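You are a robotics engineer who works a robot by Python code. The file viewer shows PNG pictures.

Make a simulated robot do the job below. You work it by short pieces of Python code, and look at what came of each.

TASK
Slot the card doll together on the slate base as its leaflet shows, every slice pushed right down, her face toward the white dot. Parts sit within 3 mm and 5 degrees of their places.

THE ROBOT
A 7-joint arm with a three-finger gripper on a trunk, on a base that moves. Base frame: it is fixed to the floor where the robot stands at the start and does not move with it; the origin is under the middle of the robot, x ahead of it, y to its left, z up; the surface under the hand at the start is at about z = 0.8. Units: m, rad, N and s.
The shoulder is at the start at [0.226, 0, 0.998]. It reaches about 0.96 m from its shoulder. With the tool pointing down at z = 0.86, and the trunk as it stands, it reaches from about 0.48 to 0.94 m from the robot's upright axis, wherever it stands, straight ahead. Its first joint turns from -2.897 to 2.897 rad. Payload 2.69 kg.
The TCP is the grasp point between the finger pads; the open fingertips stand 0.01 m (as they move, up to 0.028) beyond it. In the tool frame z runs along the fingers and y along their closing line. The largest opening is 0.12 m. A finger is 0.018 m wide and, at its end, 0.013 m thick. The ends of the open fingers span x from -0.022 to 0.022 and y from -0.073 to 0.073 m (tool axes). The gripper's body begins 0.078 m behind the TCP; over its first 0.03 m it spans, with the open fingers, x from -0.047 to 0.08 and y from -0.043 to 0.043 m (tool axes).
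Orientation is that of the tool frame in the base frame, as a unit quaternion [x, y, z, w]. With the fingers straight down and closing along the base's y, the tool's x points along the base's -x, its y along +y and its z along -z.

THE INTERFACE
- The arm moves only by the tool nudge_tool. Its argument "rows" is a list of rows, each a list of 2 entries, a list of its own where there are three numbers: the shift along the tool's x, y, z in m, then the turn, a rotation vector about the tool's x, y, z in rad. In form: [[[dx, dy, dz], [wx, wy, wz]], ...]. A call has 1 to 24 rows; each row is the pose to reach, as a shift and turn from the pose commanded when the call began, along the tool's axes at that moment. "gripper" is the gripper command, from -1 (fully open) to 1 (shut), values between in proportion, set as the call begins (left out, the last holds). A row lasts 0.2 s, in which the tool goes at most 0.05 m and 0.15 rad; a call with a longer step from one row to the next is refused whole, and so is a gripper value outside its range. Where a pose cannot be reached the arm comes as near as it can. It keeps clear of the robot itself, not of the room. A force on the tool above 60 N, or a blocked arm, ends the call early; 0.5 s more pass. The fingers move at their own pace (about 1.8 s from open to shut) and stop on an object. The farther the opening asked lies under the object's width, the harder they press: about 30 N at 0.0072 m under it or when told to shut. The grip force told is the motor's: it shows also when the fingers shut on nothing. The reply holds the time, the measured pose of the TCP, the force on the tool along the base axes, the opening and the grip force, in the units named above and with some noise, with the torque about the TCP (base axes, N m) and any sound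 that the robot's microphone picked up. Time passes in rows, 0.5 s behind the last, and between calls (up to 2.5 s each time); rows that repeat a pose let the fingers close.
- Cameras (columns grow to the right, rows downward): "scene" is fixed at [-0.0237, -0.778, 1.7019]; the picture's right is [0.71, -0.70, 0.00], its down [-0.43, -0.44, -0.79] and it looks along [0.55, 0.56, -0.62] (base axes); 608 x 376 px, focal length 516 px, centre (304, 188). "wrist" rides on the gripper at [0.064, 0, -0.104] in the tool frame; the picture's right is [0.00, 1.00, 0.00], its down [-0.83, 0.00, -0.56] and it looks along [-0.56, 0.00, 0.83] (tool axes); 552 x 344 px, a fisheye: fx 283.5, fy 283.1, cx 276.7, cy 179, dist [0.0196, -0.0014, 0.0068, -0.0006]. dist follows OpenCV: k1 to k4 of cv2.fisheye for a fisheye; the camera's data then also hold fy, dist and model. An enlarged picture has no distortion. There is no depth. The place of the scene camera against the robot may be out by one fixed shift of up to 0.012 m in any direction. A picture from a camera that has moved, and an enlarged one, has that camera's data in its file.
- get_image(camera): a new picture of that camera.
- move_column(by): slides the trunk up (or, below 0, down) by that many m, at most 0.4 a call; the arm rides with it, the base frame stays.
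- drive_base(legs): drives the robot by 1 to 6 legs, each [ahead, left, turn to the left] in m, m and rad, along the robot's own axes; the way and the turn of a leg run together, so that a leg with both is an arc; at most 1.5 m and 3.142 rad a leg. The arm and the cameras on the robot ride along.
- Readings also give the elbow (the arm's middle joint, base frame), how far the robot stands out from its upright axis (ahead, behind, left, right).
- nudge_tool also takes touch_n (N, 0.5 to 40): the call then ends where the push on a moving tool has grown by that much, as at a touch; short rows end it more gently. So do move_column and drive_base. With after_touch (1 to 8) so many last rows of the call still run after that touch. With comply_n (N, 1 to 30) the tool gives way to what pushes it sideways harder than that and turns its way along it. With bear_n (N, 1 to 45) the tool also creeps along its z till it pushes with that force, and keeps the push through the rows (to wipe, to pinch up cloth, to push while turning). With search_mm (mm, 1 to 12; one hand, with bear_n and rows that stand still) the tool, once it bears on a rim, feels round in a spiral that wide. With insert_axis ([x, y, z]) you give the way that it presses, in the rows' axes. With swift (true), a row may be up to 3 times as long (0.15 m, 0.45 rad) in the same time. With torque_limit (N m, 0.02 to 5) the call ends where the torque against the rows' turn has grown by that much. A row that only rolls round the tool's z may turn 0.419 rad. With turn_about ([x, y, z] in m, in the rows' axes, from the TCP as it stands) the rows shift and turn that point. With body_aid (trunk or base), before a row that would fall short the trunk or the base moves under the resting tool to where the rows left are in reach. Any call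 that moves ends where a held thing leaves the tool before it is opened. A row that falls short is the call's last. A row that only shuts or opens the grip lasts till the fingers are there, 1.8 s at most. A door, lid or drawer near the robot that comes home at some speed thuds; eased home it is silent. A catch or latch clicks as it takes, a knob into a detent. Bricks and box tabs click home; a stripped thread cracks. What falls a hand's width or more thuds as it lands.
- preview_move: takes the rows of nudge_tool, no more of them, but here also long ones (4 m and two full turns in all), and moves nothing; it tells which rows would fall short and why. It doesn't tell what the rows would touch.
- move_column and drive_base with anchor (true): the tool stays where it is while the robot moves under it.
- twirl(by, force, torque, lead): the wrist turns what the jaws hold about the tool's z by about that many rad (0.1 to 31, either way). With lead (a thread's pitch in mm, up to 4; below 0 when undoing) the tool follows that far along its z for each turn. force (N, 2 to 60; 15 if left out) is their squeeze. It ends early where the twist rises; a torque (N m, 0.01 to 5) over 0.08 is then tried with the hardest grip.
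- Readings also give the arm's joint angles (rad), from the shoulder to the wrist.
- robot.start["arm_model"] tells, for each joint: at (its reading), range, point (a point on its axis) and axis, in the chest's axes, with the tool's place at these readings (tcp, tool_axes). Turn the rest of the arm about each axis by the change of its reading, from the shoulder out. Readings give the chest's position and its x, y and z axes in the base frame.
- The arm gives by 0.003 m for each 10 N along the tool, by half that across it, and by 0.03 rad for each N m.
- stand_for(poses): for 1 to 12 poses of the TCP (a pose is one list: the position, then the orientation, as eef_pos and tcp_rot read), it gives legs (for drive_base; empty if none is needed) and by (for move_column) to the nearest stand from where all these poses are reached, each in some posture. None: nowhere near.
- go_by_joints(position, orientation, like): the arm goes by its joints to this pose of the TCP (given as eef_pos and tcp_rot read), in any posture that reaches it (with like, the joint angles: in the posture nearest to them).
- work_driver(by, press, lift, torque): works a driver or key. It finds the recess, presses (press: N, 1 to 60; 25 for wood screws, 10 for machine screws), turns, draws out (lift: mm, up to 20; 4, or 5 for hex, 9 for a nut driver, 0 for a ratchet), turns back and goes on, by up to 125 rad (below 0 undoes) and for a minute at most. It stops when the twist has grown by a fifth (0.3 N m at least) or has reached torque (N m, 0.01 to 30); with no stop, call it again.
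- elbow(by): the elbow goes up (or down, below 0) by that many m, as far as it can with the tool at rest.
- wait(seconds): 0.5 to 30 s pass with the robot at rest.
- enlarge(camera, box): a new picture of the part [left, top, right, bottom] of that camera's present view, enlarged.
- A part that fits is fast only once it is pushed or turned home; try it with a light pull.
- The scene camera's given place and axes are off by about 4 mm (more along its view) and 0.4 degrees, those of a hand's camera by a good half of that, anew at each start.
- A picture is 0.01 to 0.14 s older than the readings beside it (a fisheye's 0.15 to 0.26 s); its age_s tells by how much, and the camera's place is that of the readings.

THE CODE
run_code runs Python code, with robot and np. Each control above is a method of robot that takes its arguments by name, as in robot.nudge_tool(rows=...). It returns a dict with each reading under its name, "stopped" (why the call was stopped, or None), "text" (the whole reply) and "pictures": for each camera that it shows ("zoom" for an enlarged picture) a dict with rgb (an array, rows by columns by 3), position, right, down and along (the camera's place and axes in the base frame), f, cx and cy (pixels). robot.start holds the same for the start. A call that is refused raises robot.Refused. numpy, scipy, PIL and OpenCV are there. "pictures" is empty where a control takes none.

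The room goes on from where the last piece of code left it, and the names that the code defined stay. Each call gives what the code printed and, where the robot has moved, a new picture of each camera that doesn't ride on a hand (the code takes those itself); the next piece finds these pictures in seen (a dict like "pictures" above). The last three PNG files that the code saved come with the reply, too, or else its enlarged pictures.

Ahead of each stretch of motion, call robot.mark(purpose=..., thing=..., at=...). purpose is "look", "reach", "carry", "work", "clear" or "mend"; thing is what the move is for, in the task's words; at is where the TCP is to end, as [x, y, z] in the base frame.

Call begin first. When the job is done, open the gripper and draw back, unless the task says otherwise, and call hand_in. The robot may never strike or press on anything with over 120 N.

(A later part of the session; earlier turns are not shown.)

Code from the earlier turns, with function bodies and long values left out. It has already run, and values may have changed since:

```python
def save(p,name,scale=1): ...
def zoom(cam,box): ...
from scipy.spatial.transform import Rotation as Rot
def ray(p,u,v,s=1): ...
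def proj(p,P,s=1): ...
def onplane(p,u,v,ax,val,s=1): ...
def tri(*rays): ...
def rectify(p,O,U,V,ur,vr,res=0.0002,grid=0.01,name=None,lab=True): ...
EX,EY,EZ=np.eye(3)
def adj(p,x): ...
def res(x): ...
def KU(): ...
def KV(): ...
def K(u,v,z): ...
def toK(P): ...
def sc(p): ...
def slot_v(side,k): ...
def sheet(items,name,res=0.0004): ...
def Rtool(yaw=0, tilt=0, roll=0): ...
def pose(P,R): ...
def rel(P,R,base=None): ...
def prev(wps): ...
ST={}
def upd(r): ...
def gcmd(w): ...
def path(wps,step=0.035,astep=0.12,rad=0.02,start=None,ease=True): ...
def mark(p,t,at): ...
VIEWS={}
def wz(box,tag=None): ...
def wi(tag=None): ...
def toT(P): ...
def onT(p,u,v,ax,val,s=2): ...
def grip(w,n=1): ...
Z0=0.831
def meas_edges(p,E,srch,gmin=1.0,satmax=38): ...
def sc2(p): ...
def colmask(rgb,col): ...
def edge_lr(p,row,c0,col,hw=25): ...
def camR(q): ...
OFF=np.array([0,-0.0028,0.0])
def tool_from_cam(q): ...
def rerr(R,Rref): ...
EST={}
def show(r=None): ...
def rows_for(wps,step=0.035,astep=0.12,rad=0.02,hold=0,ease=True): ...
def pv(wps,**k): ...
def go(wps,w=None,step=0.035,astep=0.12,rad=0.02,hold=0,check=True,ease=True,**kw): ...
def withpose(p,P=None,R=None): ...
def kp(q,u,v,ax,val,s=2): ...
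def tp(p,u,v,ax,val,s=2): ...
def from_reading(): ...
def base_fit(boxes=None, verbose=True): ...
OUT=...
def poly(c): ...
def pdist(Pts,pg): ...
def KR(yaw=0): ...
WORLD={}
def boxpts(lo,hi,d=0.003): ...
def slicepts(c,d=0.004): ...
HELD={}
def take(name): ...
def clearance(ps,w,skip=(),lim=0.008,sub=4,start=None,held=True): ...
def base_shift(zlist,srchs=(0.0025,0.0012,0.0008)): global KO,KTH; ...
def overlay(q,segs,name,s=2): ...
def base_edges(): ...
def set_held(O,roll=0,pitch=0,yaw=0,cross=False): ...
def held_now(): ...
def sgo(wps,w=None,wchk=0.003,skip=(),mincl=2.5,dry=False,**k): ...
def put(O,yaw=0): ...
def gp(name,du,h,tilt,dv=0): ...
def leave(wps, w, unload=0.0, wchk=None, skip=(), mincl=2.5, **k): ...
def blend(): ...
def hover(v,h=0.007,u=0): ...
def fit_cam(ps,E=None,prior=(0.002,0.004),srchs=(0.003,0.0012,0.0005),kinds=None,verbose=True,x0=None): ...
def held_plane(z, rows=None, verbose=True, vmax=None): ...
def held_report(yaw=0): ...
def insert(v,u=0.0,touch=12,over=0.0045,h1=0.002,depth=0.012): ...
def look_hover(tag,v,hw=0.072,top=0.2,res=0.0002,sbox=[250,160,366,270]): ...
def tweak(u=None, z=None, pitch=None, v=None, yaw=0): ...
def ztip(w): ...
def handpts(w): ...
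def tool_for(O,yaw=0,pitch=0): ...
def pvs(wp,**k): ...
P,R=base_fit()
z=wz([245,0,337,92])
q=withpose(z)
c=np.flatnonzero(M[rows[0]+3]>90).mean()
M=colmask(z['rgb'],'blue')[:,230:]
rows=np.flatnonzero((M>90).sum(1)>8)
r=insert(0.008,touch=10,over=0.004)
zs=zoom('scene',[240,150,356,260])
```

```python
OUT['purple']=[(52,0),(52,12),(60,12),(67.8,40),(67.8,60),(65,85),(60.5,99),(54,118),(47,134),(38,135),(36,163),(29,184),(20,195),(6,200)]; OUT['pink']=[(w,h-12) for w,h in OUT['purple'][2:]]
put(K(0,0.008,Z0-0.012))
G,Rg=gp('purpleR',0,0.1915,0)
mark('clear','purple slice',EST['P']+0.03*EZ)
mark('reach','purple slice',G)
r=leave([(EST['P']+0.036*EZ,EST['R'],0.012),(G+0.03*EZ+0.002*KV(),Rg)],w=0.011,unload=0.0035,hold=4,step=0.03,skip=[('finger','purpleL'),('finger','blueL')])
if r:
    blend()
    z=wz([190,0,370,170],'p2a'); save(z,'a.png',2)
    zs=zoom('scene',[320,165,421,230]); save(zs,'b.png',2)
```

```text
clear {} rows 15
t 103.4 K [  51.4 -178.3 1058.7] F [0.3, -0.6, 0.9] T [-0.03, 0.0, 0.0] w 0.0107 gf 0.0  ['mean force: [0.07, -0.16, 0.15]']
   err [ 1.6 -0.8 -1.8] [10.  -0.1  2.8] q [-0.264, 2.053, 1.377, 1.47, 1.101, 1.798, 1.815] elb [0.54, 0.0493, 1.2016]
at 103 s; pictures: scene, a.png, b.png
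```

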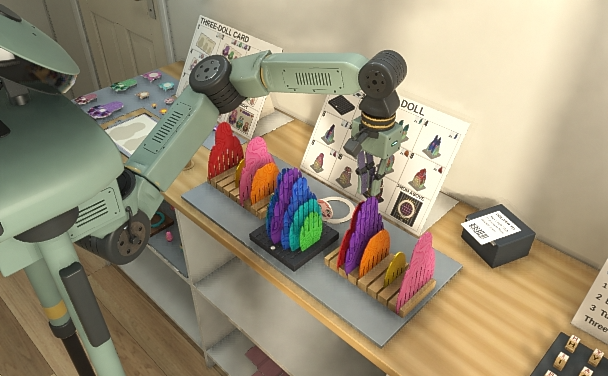

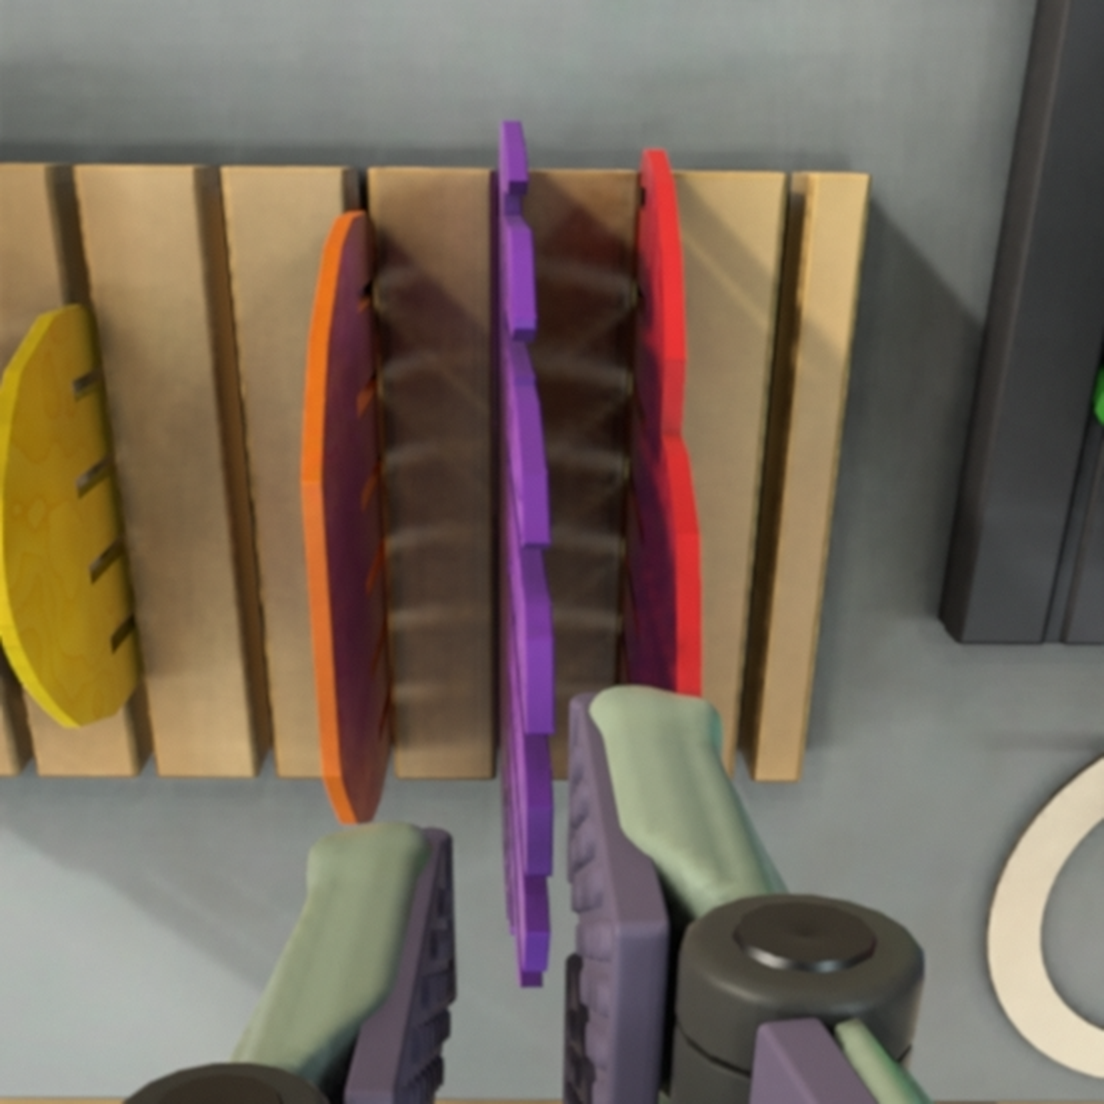

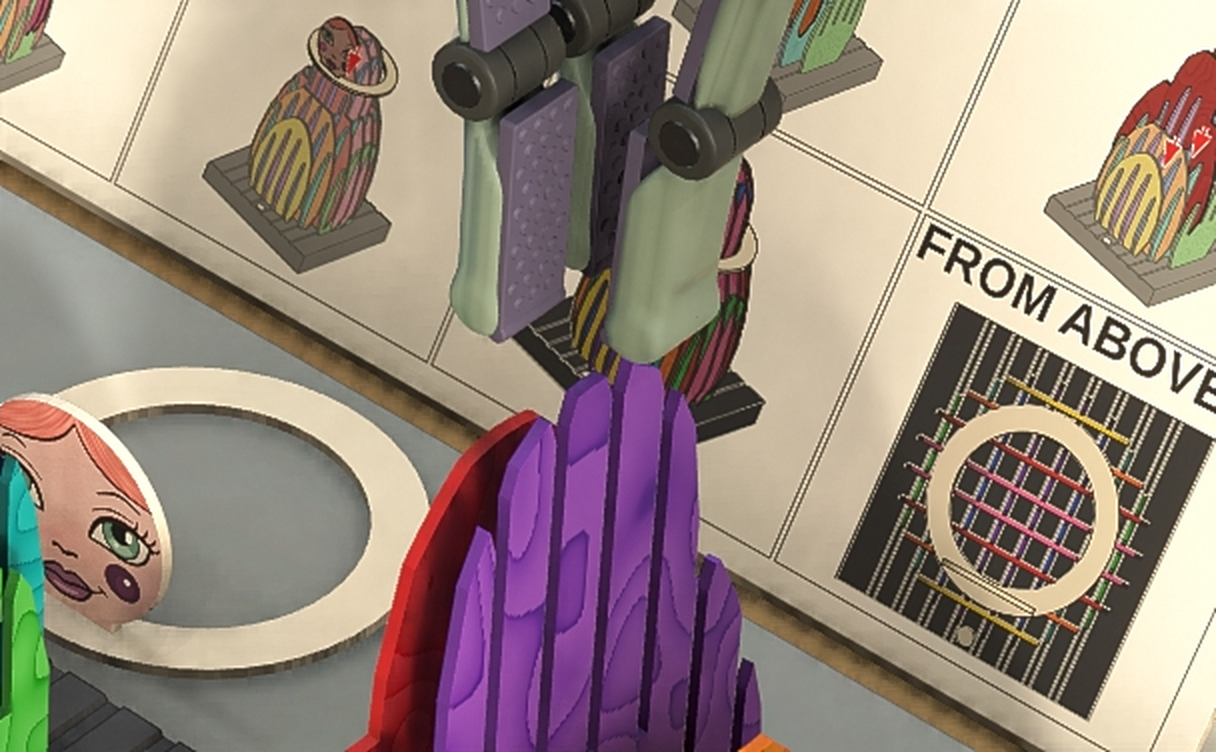

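```python
q=withpose(VIEWS['p2a']); a=kp(q,539,874,2,1.0105); g=kp(q,502,778,2,0.833); print(toK(EST['P']),'top',a,kp(q,539,732,2,1.009),'gap',g,kp(q,400,168,2,0.833))
s_=sc2(zs); vT=toK(EST['P'])[1]
print('pad near corner',kp(s_,503,340,1,vT+0.0054),'pad far corner',kp(s_,565,297,1,vT+0.0054))
print('purple top',kp(s_,573,398,1,a[1]/1000-0.0015),kp(s_,605,378,1,a[1]/1000-0.0015),kp(s_,545,424,1,a[1]/1000-0.0015),kp(s_,636,367,1,a[1]/1000-0.0015))
```

```text
[ 0.0504 -0.1778  1.0598] top [  54.5 -174.2 1010.5] [  38.7 -174.4 1009. ] gap [ 109.1 -180.3  833. ] [ -10.7 -199.2  833. ]
pad near corner [  27.  -172.4 1033.2] pad far corner [  44.3 -172.4 1033.1]
purple top [  45.  -175.7 1011.3] [  54.3 -175.7 1010.6] [  37.2 -175.7 1009.9] [  63.6 -175.7 1007.8]
at 103 s; pictures: none, as the robot has not moved
```

```python
G1=K(0.051,-0.1757,1.0285)
go([(G1+0.018*EZ,Rg,0.004),(G1,Rg)],step=0.011,hold=1)
grip(0)
take('purpleR'); HELD['o'][1]=0; HELD['o'][0]=0; vv=toK(EST['P'])[1]
ub,zb=-0.148,0.875
wp=[tool_for(K(0.048,vv,0.845))+(0.012,),tool_for(K(-0.10,vv,zb))+(0.03,),tool_for(K(ub,-0.08,zb))+(0.04,),tool_for(K(ub,-0.008,zb))+(0.012,),tool_for(K(-0.10,-0.008,0.868))+(0.02,),tool_for(K(0,-0.008,0.853))+(0.008,),hover(-0.008,h=0.009)]
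mark('carry','purple slice',hover(-0.008)[0])
r=sgo(wp,step=0.029,skip=[('held','rackR'),('held','mat')],hold=4,mincl=6)
if r: look_hover('p2c',-0.008,top=0.21,sbox=[240,150,356,260])
```

```text
t 104.6 K [  49.9 -175.5 1028.3] F [0.5, -0.8, -0.4] T [-0.01, -0.02, -0.02] w 0.0107 gf 0.1  []
   err [-1.1  0.2 -0.2] [-4.  -2.   4.8] rows 5 q [-0.293, 2.009, 1.393, 1.541, 1.131, 1.74, 1.794] elb [0.543, 0.061, 1.1871] ch [0.1255, 0.0004, 1.0294]
t 105.4 K [  49.9 -175.3 1028.2] F [0.6, -0.3, 0.1] T [0.03, 0.0, -0.01] w 0.0028 gf 27.2  ['mean force: [-0.02, -0.02, 0.0]']
clear {} rows 19
t 110.1 K [  -0.1   -7.6 1057.3] F [0.2, 0.0, -0.2] T [0.02, 0.03, 0.0] w 0.0028 gf 27.5  ['mean force: [0.36, -0.27, -0.67]']
   err [-0.1  0.4 -0.2] [-4.  -2.   3.9] rows 23 q [-0.775, 1.925, 1.089, 1.901, 1.056, 1.871, 1.829] elb [0.484, 0.2086, 1.1665] ch [0.1255, 0.0004, 1.0293]
fit [-0.9 -1.   1.  -2.4 -1.   1.6] {'ch': (16, 0.0, 0.13), 'chs': (18, -0.05, 0.07), 'dot': (14, 0.01, 0.02), 'end': (1, -0.1, 0.1), 'fb': (12, -0.0, 0.01), 'side': (21, 0.14, 0.14)}
tool [  -0.7631   -9.1521 1058.6124] [-2.4 -1.   1.6] [   0.    -8.  1057.5]
held n 94 h range 64.0 190.0 x [-2.8  14.7   0.55] rms 0.02657732613750671 thick 3.2421106894863554
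held bottom [ -0.54 -12.48 841.12] rot(u,v,z) [-17.1  -1.    2.2]
at 110 s; pictures: scene, a.png, b.png
```

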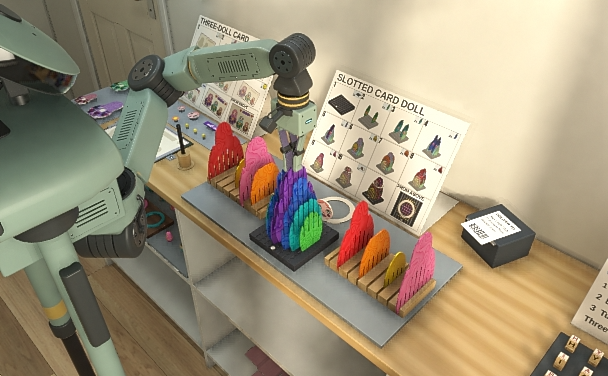

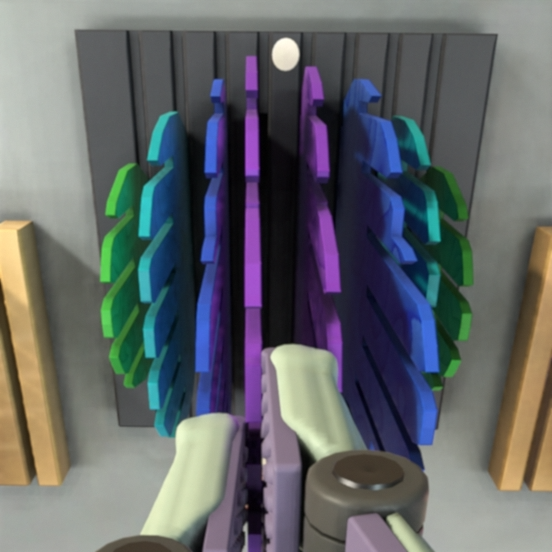

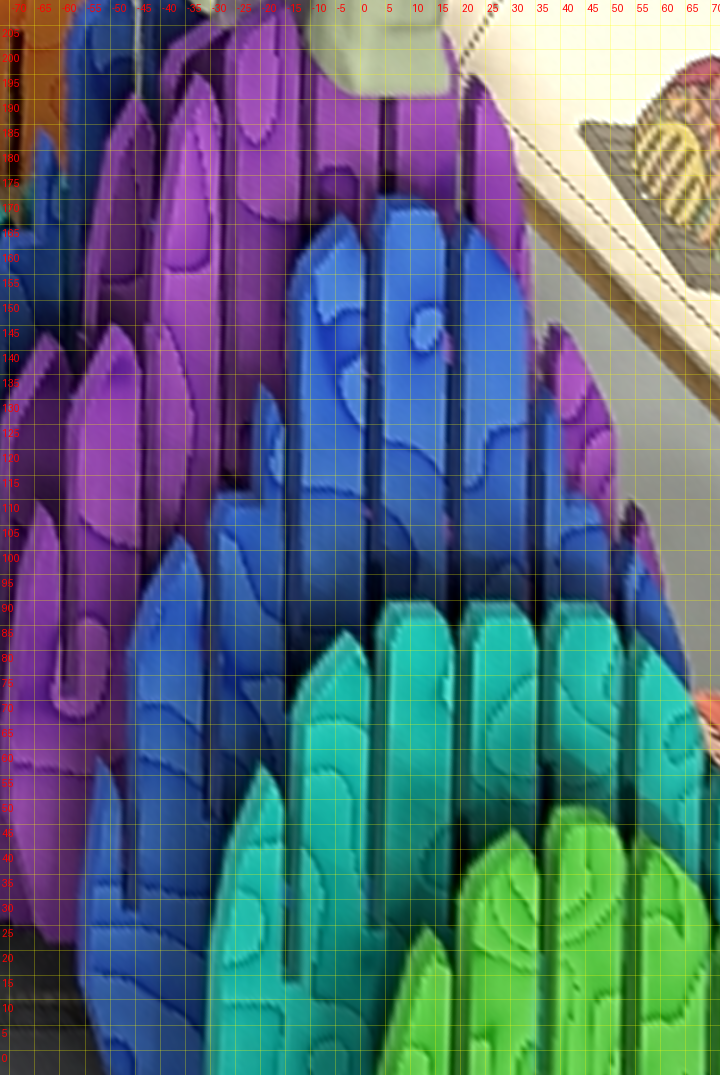

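```python
q=withpose(VIEWS['p2c']); print('purpleL',kp(q,311,68,2,0.88,1),kp(q,321,172,2,0.953,1),kp(q,332,290,2,1.003,1),'blueR',kp(q,218,81,2,0.88,1),kp(q,211,170,2,0.943,1),kp(q,203,370,2,1.007,1))
def tool_for(O,yaw=0,pitch=0,roll=0):
    R=KR(yaw)@Rot.from_rotvec([roll,pitch,0]).as_matrix()@HELD['R'].T; return O-R@HELD['o'],R
tweak(u=-0.0021,z=Z0+0.0098,pitch=-0.0005)
go([tool_for(K(0,-0.008,Z0+0.003),roll=0.008)],step=0.004,hold=4)
P,R=base_fit(); print('tool',toK(P)*1000,rerr(R,EST['R']),toK(EST['P'])*1000); EST['P'],EST['R']=P,R
z=wz([190,0,370,170]); held_plane(z); held_report()
z=wz([235,0,327,92]); q=withpose(z); save(z,'a.png',1)
```

```text
purpleL [-66.7   7.1 880. ] [-44.3   6.9 953. ] [ -27.3    6.9 1003. ] blueR [-62.9 -22.8 880. ] [-43.6 -21.7 943. ] [ -11.2  -20.6 1007. ]
t 111.6 K [   0.6   -9.2 1049.9] F [0.9, -0.9, -0.6] T [0.01, 0.02, -0.01] w 0.0028 gf 27.5  ['mean force: [0.16, 0.02, -0.48]']
   err [-0.9  0.9 -1.9] [-0.7  0.4 -5.5] rows 7 q [-0.763, 1.929, 1.11, 1.901, 1.07, 1.876, 1.834] elb [0.489, 0.2051, 1.1668] ch [0.1255, 0.0004, 1.0293]
fit [-0.2  0.6  0.2 -0.1  0.2 -7.8] {'ch': (19, -0.04, 0.18), 'chs': (15, -0.07, 0.07), 'dot': (12, 0.06, 0.06), 'fb': (8, -0.0, 0.03), 'side': (17, 0.12, 0.12)}
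tool [   1.272   -10.0502 1051.9983] [-0.1  0.2 -7.8] [   1.449   -10.1476 1051.8265]
held n 95 h range 65.0 192.0 x [ 0.07 -0.33  0.13] rms 0.02326638486261063 thick 3.173631612108944
held bottom [ -0.2   -7.85 834.17] rot(u,v,z) [ 8.2  0.1 -7.6]
at 112 s; pictures: scene, a.png
```

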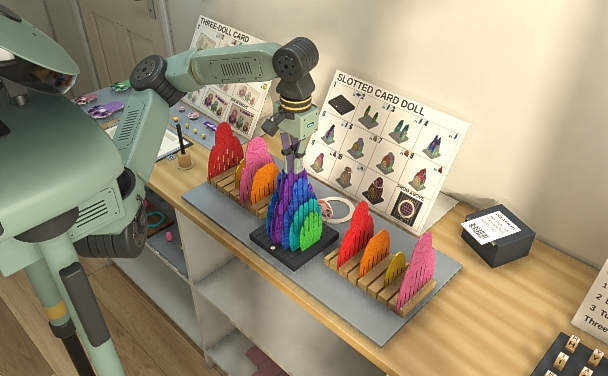

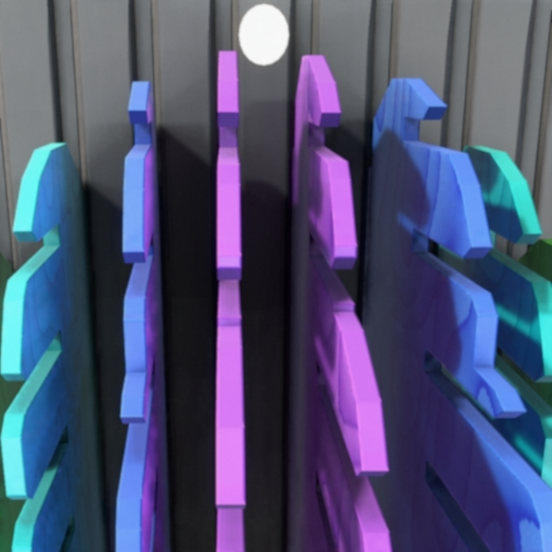

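```python
mark('work','purple slice',tool_for(K(0,-0.008,Z0-0.012))[0])
r=go([tool_for(K(0.0002,-0.008,Z0+0.001),roll=0.011)+(0.001,),tool_for(K(0.0002,-0.008,Z0-0.016),roll=0.012)],step=0.003,touch_n=10,hold=1)
print('bottom by reading',((toK(ST['P']+OFF+EST['R']@HELD['o'])[2]-Z0)*1000).round(1))
zs=zoom('scene',[240,150,356,260])
rectify(sc2(zs),K(0,-0.0095,Z0),KU(),EZ,(-0.075,0.072),(0.21,-0.005),res=0.00025,grid=0.01,name='a.png')
```

```text
t 114.0 K [   1.6   -9.9 1035.1] F [-0.7, 0.9, 0.2] T [-0.05, 0.04, 0.01] w 0.0028 gf 27.3 STOP stopped in row 9: the force on the tool changed by as much as was aske []
   err [0.  1.1 2.3] [ 1.6 -5.7  2.5] rows 9 q [-0.763, 1.913, 1.133, 1.93, 1.094, 1.854, 1.817] elb [0.4916, 0.2074, 1.1626] ch [0.1255, 0.0004, 1.0292]
bottom by reading -13.7
at 114 s; pictures: scene, a.png
```

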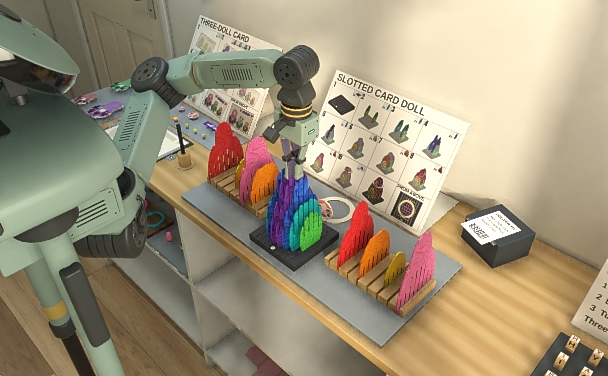

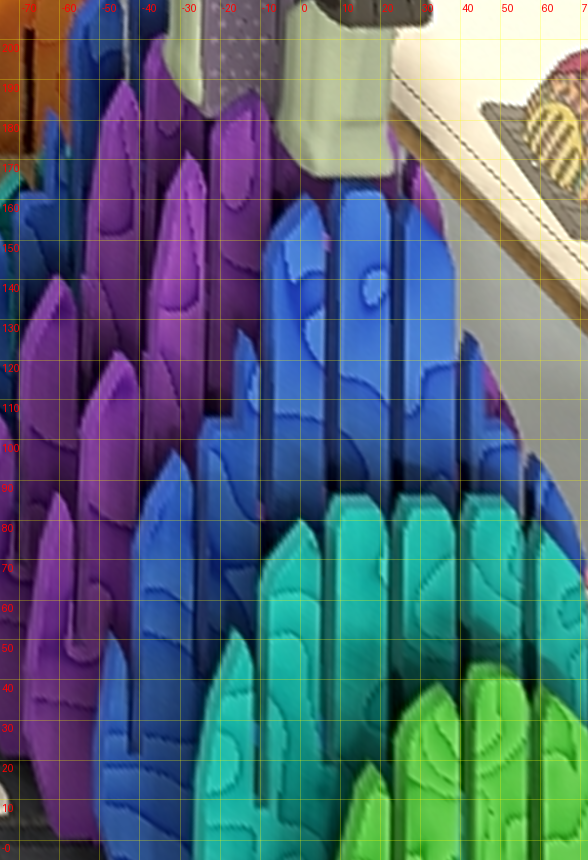

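```python
put(K(0,-0.008,Z0-0.012))
def gp(name,du,h,tilt,dv=0):
    R=Rtool(0,tilt); return WORLD[name][1]+du*KU()+dv*KV()+h*EZ-0.0254*R[:,2],R
G,Rg=gp('yellowR',0,0.090,0)
mark('clear','purple slice',EST['P']+0.03*EZ)
mark('reach','yellow slice',G)
r=leave([(EST['P']+0.034*EZ,EST['R'],0.012),(K(0.04,-0.20,1.055),Rg,0.04),(G+0.065*EZ,Rg)],w=0.007,hold=3,step=0.032,skip=[('finger','purpleL'),('finger','purpleR'),('finger','blueR')])
if r:
    blend()
    z=wz([190,0,370,170],'y1a'); save(z,'a.png',2)
    zs=zoom('scene',[250,155,351,265]); save(zs,'b.png',2)
```

```text
clear {} rows 16
t 117.4 K [  51.9 -262.5  992.8] F [0.9, -0.2, 0.0] T [0.0, 0.01, 0.02] w 0.0068 gf 0.0  ['mean force: [0.32, -0.35, -0.37]']
   err [2.2 1.  1.4] [ 2.  -2.   4.8] q [-0.038, 1.92, 1.459, 1.37, 1.248, 1.744, 1.744] elb [0.5654, -0.0226, 1.1531]
at 117 s; pictures: scene, a.png, b.png
```

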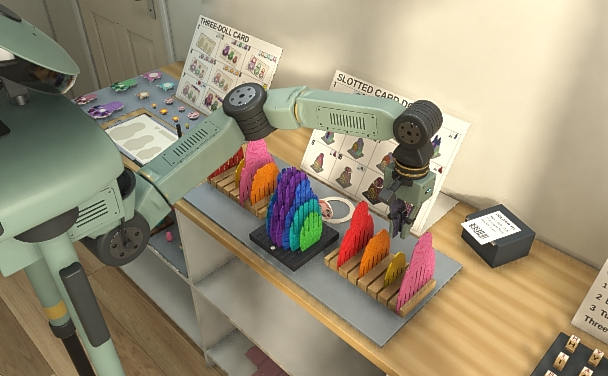

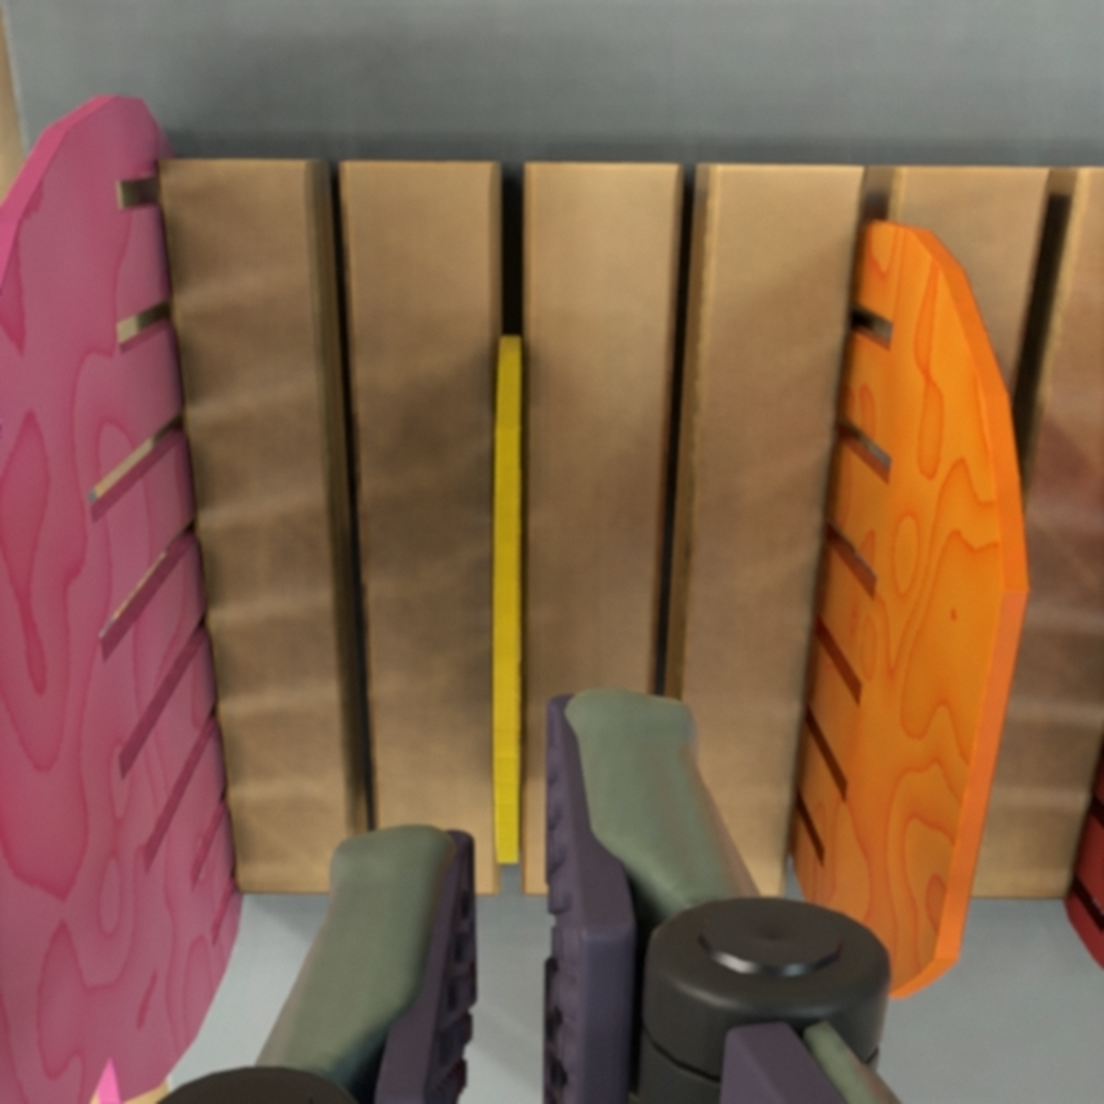

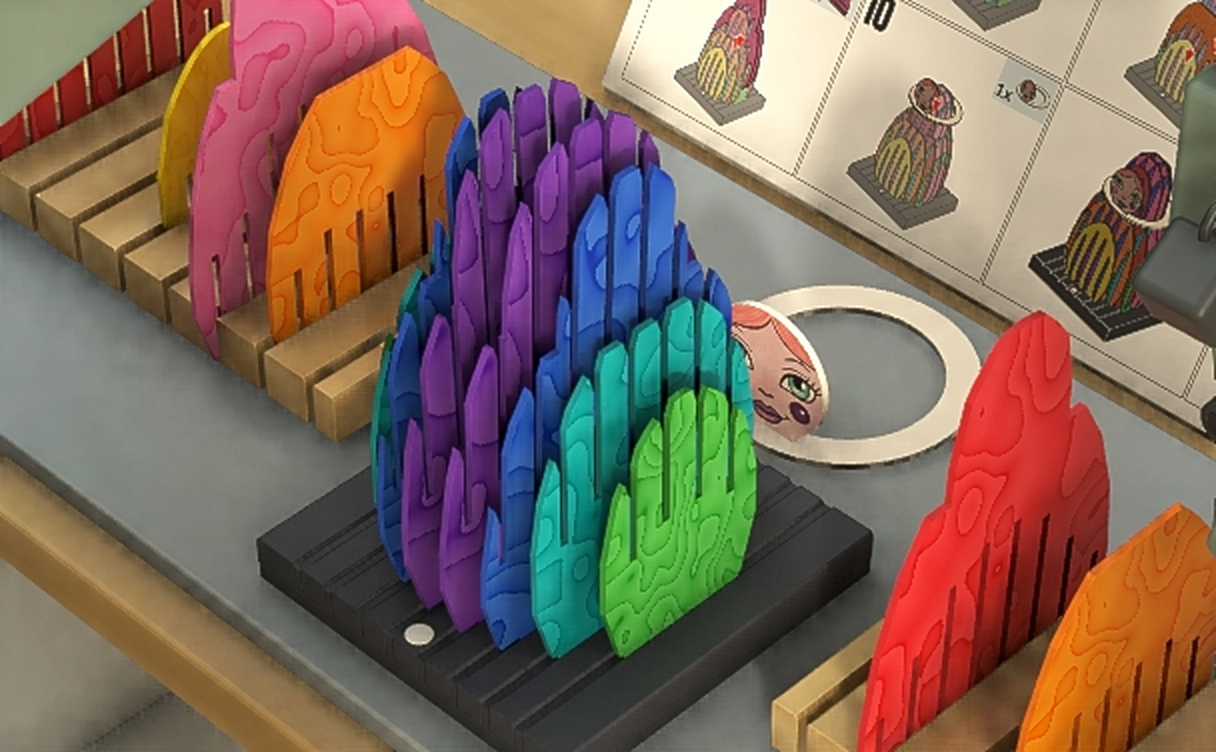

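```python
q=withpose(VIEWS['y1a']); a=kp(q,507,650,2,0.912); print(toK(EST['P']),'top',a,'near',kp(q,510,336,2,0.84),'far',kp(q,507,862,2,0.89),'rack',kp(q,512,162,2,0.833),kp(q,510,893,2,0.833))
zs=zoom('scene',[345,225,446,300]); rectify(sc2(zs),K(0.05,a[1]/1000-0.0015,0.811),KU(),EZ,(-0.05,0.05),(0.11,0.01),res=0.0002,grid=0.005,name='a.png')
```

```text
[ 0.0506 -0.2631  0.992 ] top [  38.4 -263.7  912. ] near [  10.7 -264.1  840. ] far [  76.3 -264.   890. ] rack [ -11.8 -263.9  833. ] [ 107.7 -264.1  833. ]
at 117 s; pictures: a.png
```

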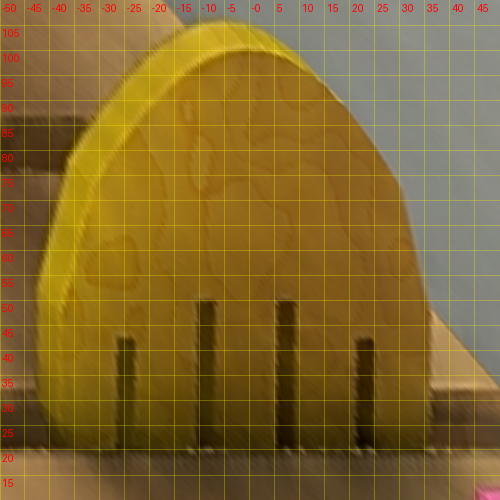

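```python
EST['P']=EST['P']+0.002*KU()
G1=K(0.0498,-0.2637,0.811+0.089+0.0254)
go([(G1+0.03*EZ,Rg,0.005),(G1,Rg)],w=0.012,step=0.018,hold=1)
grip(0)
take('yellowR'); HELD['o'][1]=0; vv=toK(EST['P'])[1]
Y=np.pi/2
def xh(u,h,v=0,**k): return tool_for(K(u,v,Z0+h),Y,**k)
wp=[tool_for(K(0.048,vv,0.845))+(0.012,),tool_for(K(-0.075,vv+0.01,0.92),0.25)+(0.04,),tool_for(K(-0.095,-0.10,0.935),Y*0.85)+(0.04,),xh(-0.085,0.102)+(0.015,),xh(-0.0595,0.098)]
mark('carry','yellow slice',xh(-0.056,0.036)[0])
def look_cross(tag,hw=0.075,zr=(0.21,0.03),res=0.0002,sbox=[235,140,351,250],wbox=[190,0,370,170],face=-1):
    P,R=base_fit(); print('tool',toK(P)*1000,rerr(R,EST['R']),toK(EST['P'])*1000); EST['P'],EST['R']=P,R
    z=wz(wbox,tag); save(z,'a.png',2); held_plane(z); held_report(Y)
    zs=zoom('scene',sbox); VIEWS[tag+'_s']=zs
    Rs=EST['R']@HELD['R']; O=EST['P']+EST['R']@HELD['o']; n=Rs[:,1]
    Of=O+0.0015*n   # the face toward the scene camera
    ax=KV()-n*(KV()@n); ax/=np.linalg.norm(ax); up=EZ-n*(EZ@n); up/=np.linalg.norm(up)
    k=toK(Of); O0=Of-ax*k[1]-up*(k[2]-Z0)
    rectify(sc2(zs),O0,ax,up,(hw,-hw),zr,res=res,grid=0.005,name='b.png')
r=sgo(wp,step=0.028,astep=0.14,skip=[('held','rackR'),('held','mat'),('body','pinkR')],hold=4,mincl=4)
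if r: look_cross('y1c',hw=0.05,zr=(0.2,0.04),res=0.00017)
```

```text
t 118.8 K [  47.1 -262.1  925.4] F [0.6, 0.4, 0.8] T [0.0, 0.02, -0.01] w 0.0118 gf 0.0  []
   err [-2.7  1.6  0. ] [ 2.  -2.   4.8] rows 6 q [-0.065, 1.848, 1.534, 1.473, 1.299, 1.634, 1.7] elb [0.5712, -0.0106, 1.1298] ch [0.1264, -0.0001, 1.0293]
t 119.6 K [  47.1 -262.1  925.4] F [-0.8, 0.1, 0.6] T [0.0, 0.01, 0.0] w 0.0032 gf 27.0  ['mean force: [0.16, -0.04, -0.02]']
clear {('held', 'purpleL'): (1.2, 20.0), ('held', 'purpleR'): (1.2, 20.0), ('held', 'blueR'): (4.5, 20.0), ('held', 'blueL'): (4.5, 20.0)} rows 20
NOT MOVED {('held', 'purpleL'): (1.2, 20.0), ('held', 'purpleR'): (1.2, 20.0)} every row is in reach
at 120 s; pictures: scene
```

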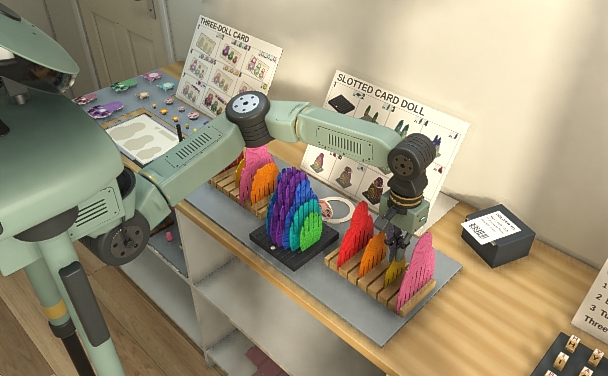

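```python
wp=[tool_for(K(0.048,vv,0.845))+(0.012,),tool_for(K(-0.075,vv+0.01,0.92),0.25)+(0.04,),tool_for(K(-0.095,-0.10,0.935),Y*0.85)+(0.04,),xh(-0.085,0.102)+(0.015,),xh(-0.0615,0.098)]
r=sgo(wp,step=0.028,astep=0.14,skip=[('held','rackR'),('held','mat'),('body','pinkR')],hold=4,mincl=3)
if r: look_cross('y1c',hw=0.05,zr=(0.2,0.04),res=0.00017)
```

```text
clear {('held', 'purpleL'): (3.1, 20.0), ('held', 'purpleR'): (3.1, 20.0), ('held', 'blueR'): (6.3, 20.0), ('held', 'blueL'): (6.3, 20.0)} rows 20
t 124.5 K [ -62.6    1.6 1043.4] F [-0.2, -0.2, -0.2] T [0.03, 0.0, -0.01] w 0.0032 gf 27.8  ['mean force: [-0.01, 0.27, -0.18]']
   err [-1.1  1.4  0. ] [-1.4 -4.2 -2. ] rows 24 q [-0.895, 1.957, 1.033, 2.112, 0.956, 1.785, 0.166] elb [0.4568, 0.2358, 1.1803] ch [0.1249, -0.0003, 1.0282]
fit [-1.5  1.5 -0.4  2.1  1.  -2.1] {'ch': (19, -0.02, 0.03), 'chs': (25, -0.04, 0.08), 'dot': (10, 0.03, 0.04), 'fb': (11, 0.01, 0.01), 'side': (6, 0.07, 0.12)}
tool [ -62.8967    1.8975 1043.1834] [ 2.2  1.  -2.1] [ -61.5001    0.1157 1043.4   ]
held n 41 h range 35.0 83.0 x [-0.04  4.35 -0.09] rms 0.03620052359723684 thick 3.1154633314375246
held bottom [-62.97   2.03 928.78] rot(u,v,z) [ 2.2 -3.3 -2.2]
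at 125 s; pictures: scene, a.png, b.png
```

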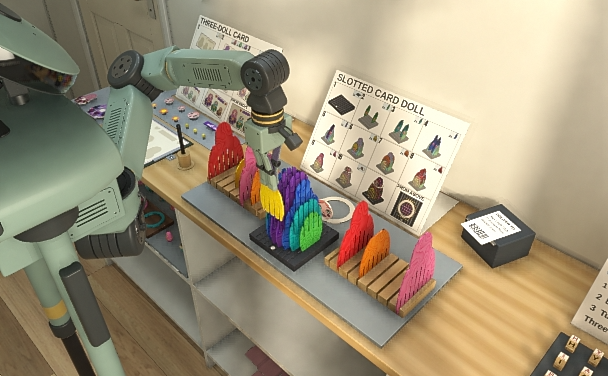

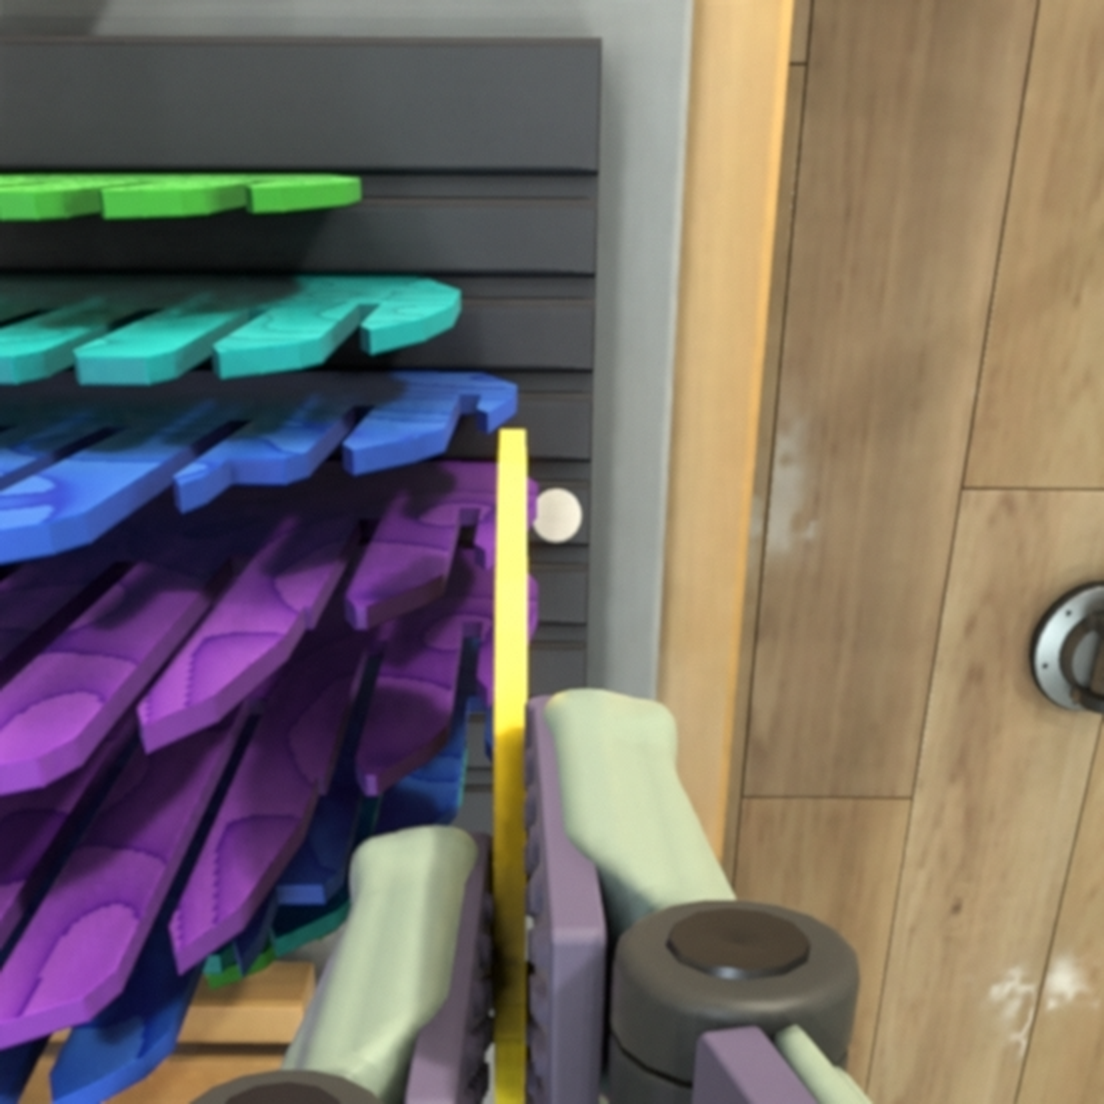

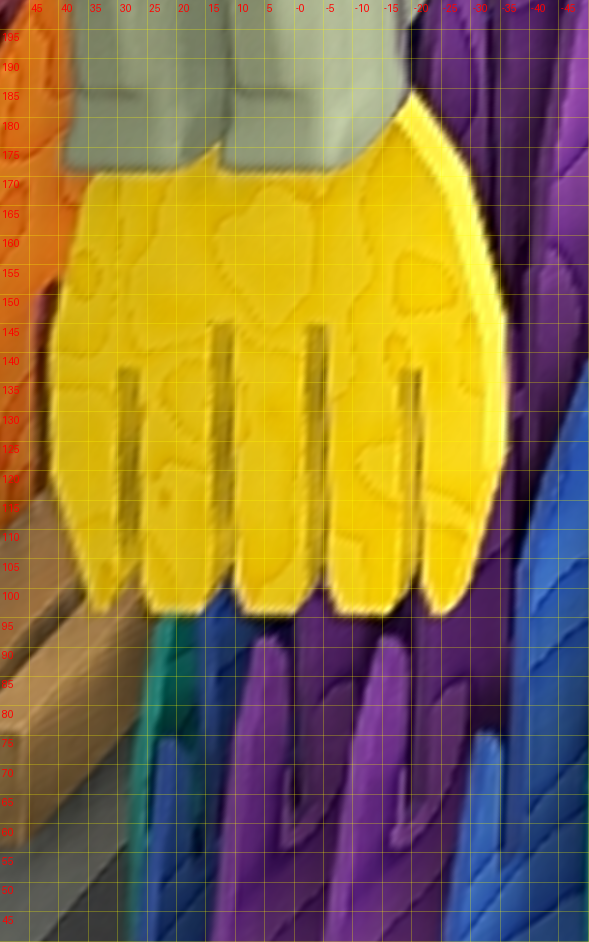

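```python
z=wz([235,35,327,127]); q=withpose(z); save(z,'a.png',2)
M=colmask(z['rgb'],'yellow'); rows=np.flatnonzero((M>110).sum(1)>10); c=np.flatnonzero(M[rows[0]+3]>110).mean(); print(toK(q['position']),rows[0],c)
for zz in (0.951,0.953,0.955): print(kp(q,c,rows[0],2,zz,1))
q=withpose(VIEWS['y1c'])
print('slot bottoms',kp(q,470,509,2,0.831+0.0497),kp(q,472,622,2,0.831+0.0497),kp(q,468,396,2,0.831+0.042))
```

```text
[-0.0646 -0.0623  1.147 ] 0 472.6
[-91.  -46.5 951. ]
[-90.7 -46.7 953. ]
[-90.4 -46.8 955. ]
slot bottoms [-55.2 -10.7 880.7] [-55.2   8.2 880.7] [-55.  -27.1 873. ]
at 125 s; pictures: a.png
```

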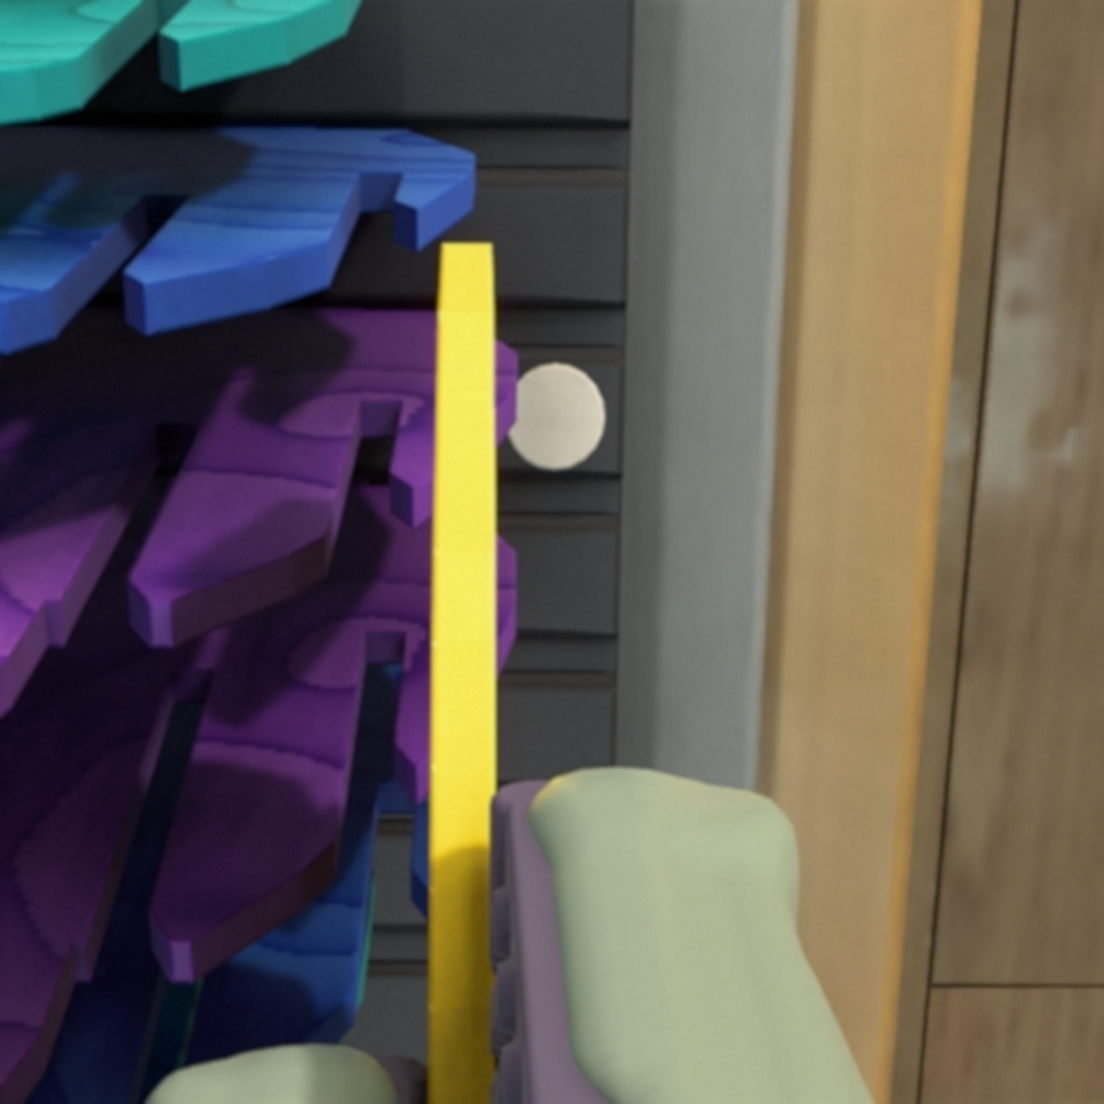

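```python
q=withpose(z)
print('yellow',kp(q,467.5,243,2,0.953),kp(q,463,845,2,1.005))
print('blue slot',kp(q,380,177,2,0.831+0.042),kp(q,380,200,2,0.831+0.042),'purR',kp(q,380,403,2,0.8807),kp(q,380,437,2,0.8807),'purL',kp(q,386,632,2,0.8807),kp(q,386,662,2,0.8807))
print('tooth1 tips',kp(q,402,485,2,0.831+0.087),kp(q,402,520,2,0.831+0.087),'tooth2 knee',kp(q,332,545,2,0.831+0.106),kp(q,333,850,2,0.831+0.106),'dot',kp(q,555,416,2,0.8316))
```

```text
yellow [-63.1 -33.8 953. ] [ -63.2  -14.5 1005. ]
blue slot [-55.2 -27.  873. ] [-55.2 -25.3 873. ] purR [-55.1 -10.7 880.7] [-55.1  -8.  880.7] purL [-55.3   8.3 880.7] [-55.3  10.9 880.7]
tooth1 tips [-58.  -12.3 918. ] [-58.   -9.8 918. ] tooth2 knee [-53.7 -12.5 937. ] [-53.2   8.9 937. ] dot [-71.   -0.  831.6]
at 125 s; pictures: none, as the robot has not moved
```

```python
tweak(v=0.0031,yaw=Y)
r=go([xh(-0.0553,0.094)+(0.003,),xh(-0.0552,0.058)],step=0.005,touch_n=4,hold=3)
look_cross('y1d',hw=0.05,zr=(0.16,0.0),res=0.00017)
```

```text
t 127.3 K [ -54.6   -4.  1003.9] F [1.4, 0.7, 0.0] T [0.01, 0.02, 0.0] w 0.0032 gf 26.9  ['mean force: [0.34, 0.02, -0.38]']
   err [ 0.2 -3.   0.5] [-2.8 -4.3  0.8] rows 13 q [-0.888, 1.911, 1.115, 2.161, 1.031, 1.726, 0.159] elb [0.4601, 0.2384, 1.163] ch [0.1249, -0.0003, 1.0281]
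fit [-0.9 -0.5  0.7  0.5 -2.   0.8] {'ch': (20, -0.01, 0.05), 'chs': (21, -0.06, 0.07), 'dot': (9, -0.01, 0.04), 'fb': (11, 0.0, 0.01), 'side': (7, 0.09, 0.15)}
tool [ -55.4899   -1.4281 1004.1075] [ 0.5 -2.   0.8] [ -54.7416   -0.955  1003.4014]
held n 39 h range 32.0 81.0 x [ 0.06 -1.42  0.19] rms 0.03966291763362311 thick 3.1517866111403587
held bottom [-55.78  -0.42 889.71] rot(u,v,z) [ 0.5 -0.6  1. ]
at 127 s; pictures: scene, a.png, b.png
```

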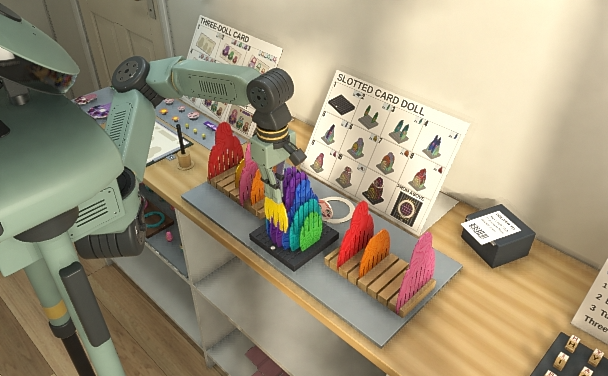

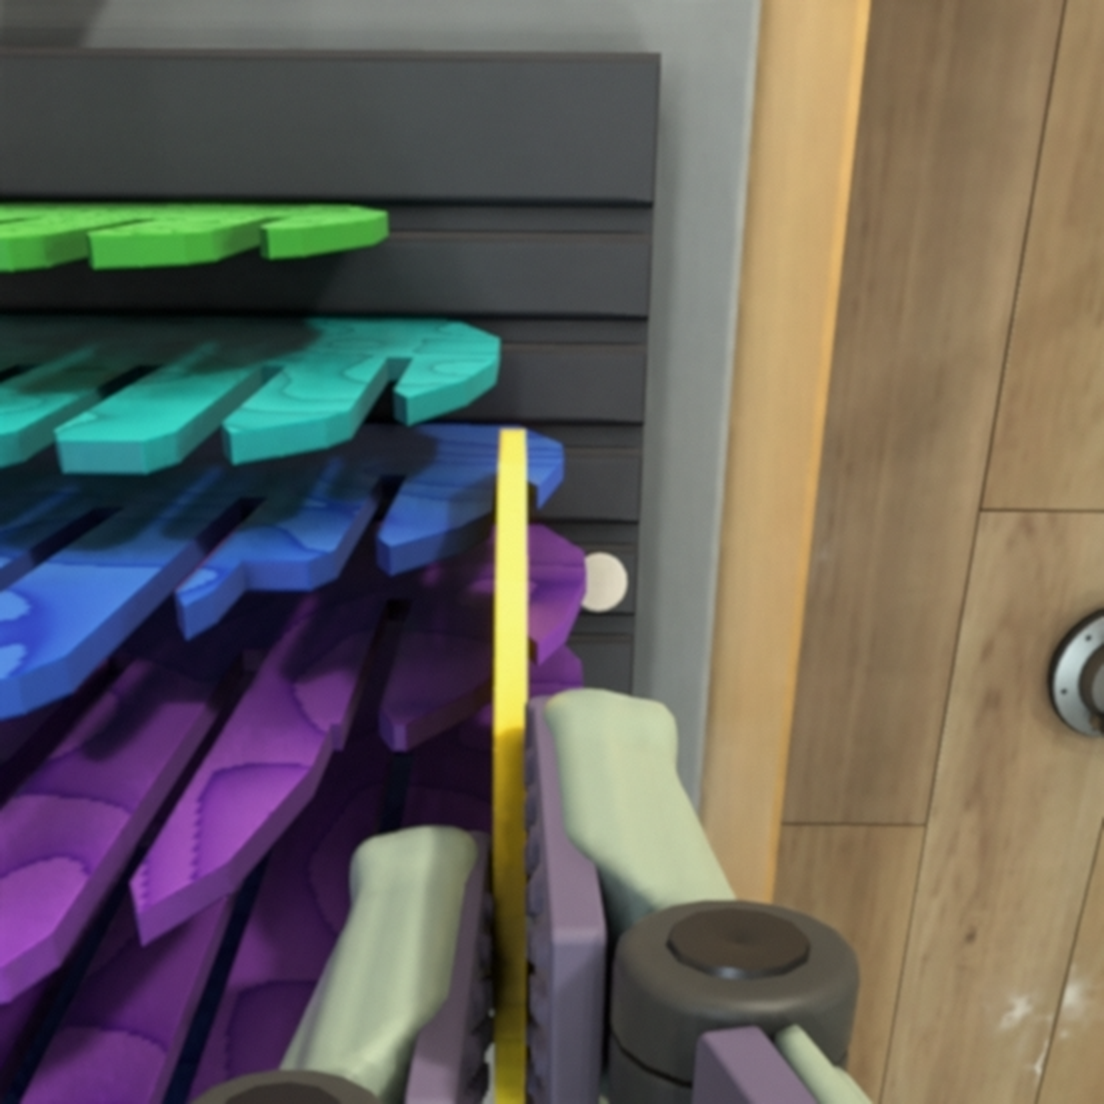

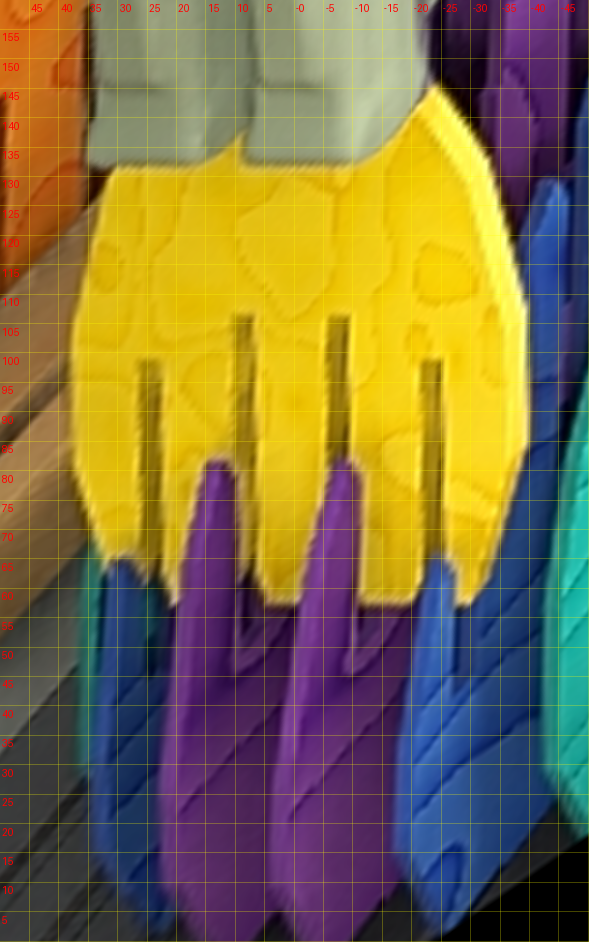

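```python
tweak(z=Z0+0.0575,v=0.0,yaw=Y)
uu=held_now()[0]
r=go([xh(uu,0.0365)],step=0.002,touch_n=3.5,hold=2)
zs=zoom('scene',[235,150,351,260])
rectify(sc2(zs),K(-0.0575,0,Z0),KV(),EZ,(0.05,-0.05),(0.15,0.0),res=0.00017,grid=0.005,name='b.png')
print(held_now())
```

```text
t 130.3 K [-55.1  -2.  981.2] F [0.5, 0.2, -0.7] T [0.01, 0.02, -0.01] w 0.0032 gf 27.0  ['mean force: [-0.55, -0.22, -0.04]']
   err [ 0.3 -0.6 -1.9] [-2.8 -2.9  1. ] rows 14 q [-0.892, 1.888, 1.155, 2.194, 1.07, 1.696, 0.15] elb [0.4629, 0.2449, 1.153] ch [0.1249, -0.0003, 1.0282]
[-0.0558 -0.      0.8675]
at 130 s; pictures: scene, b.png
```

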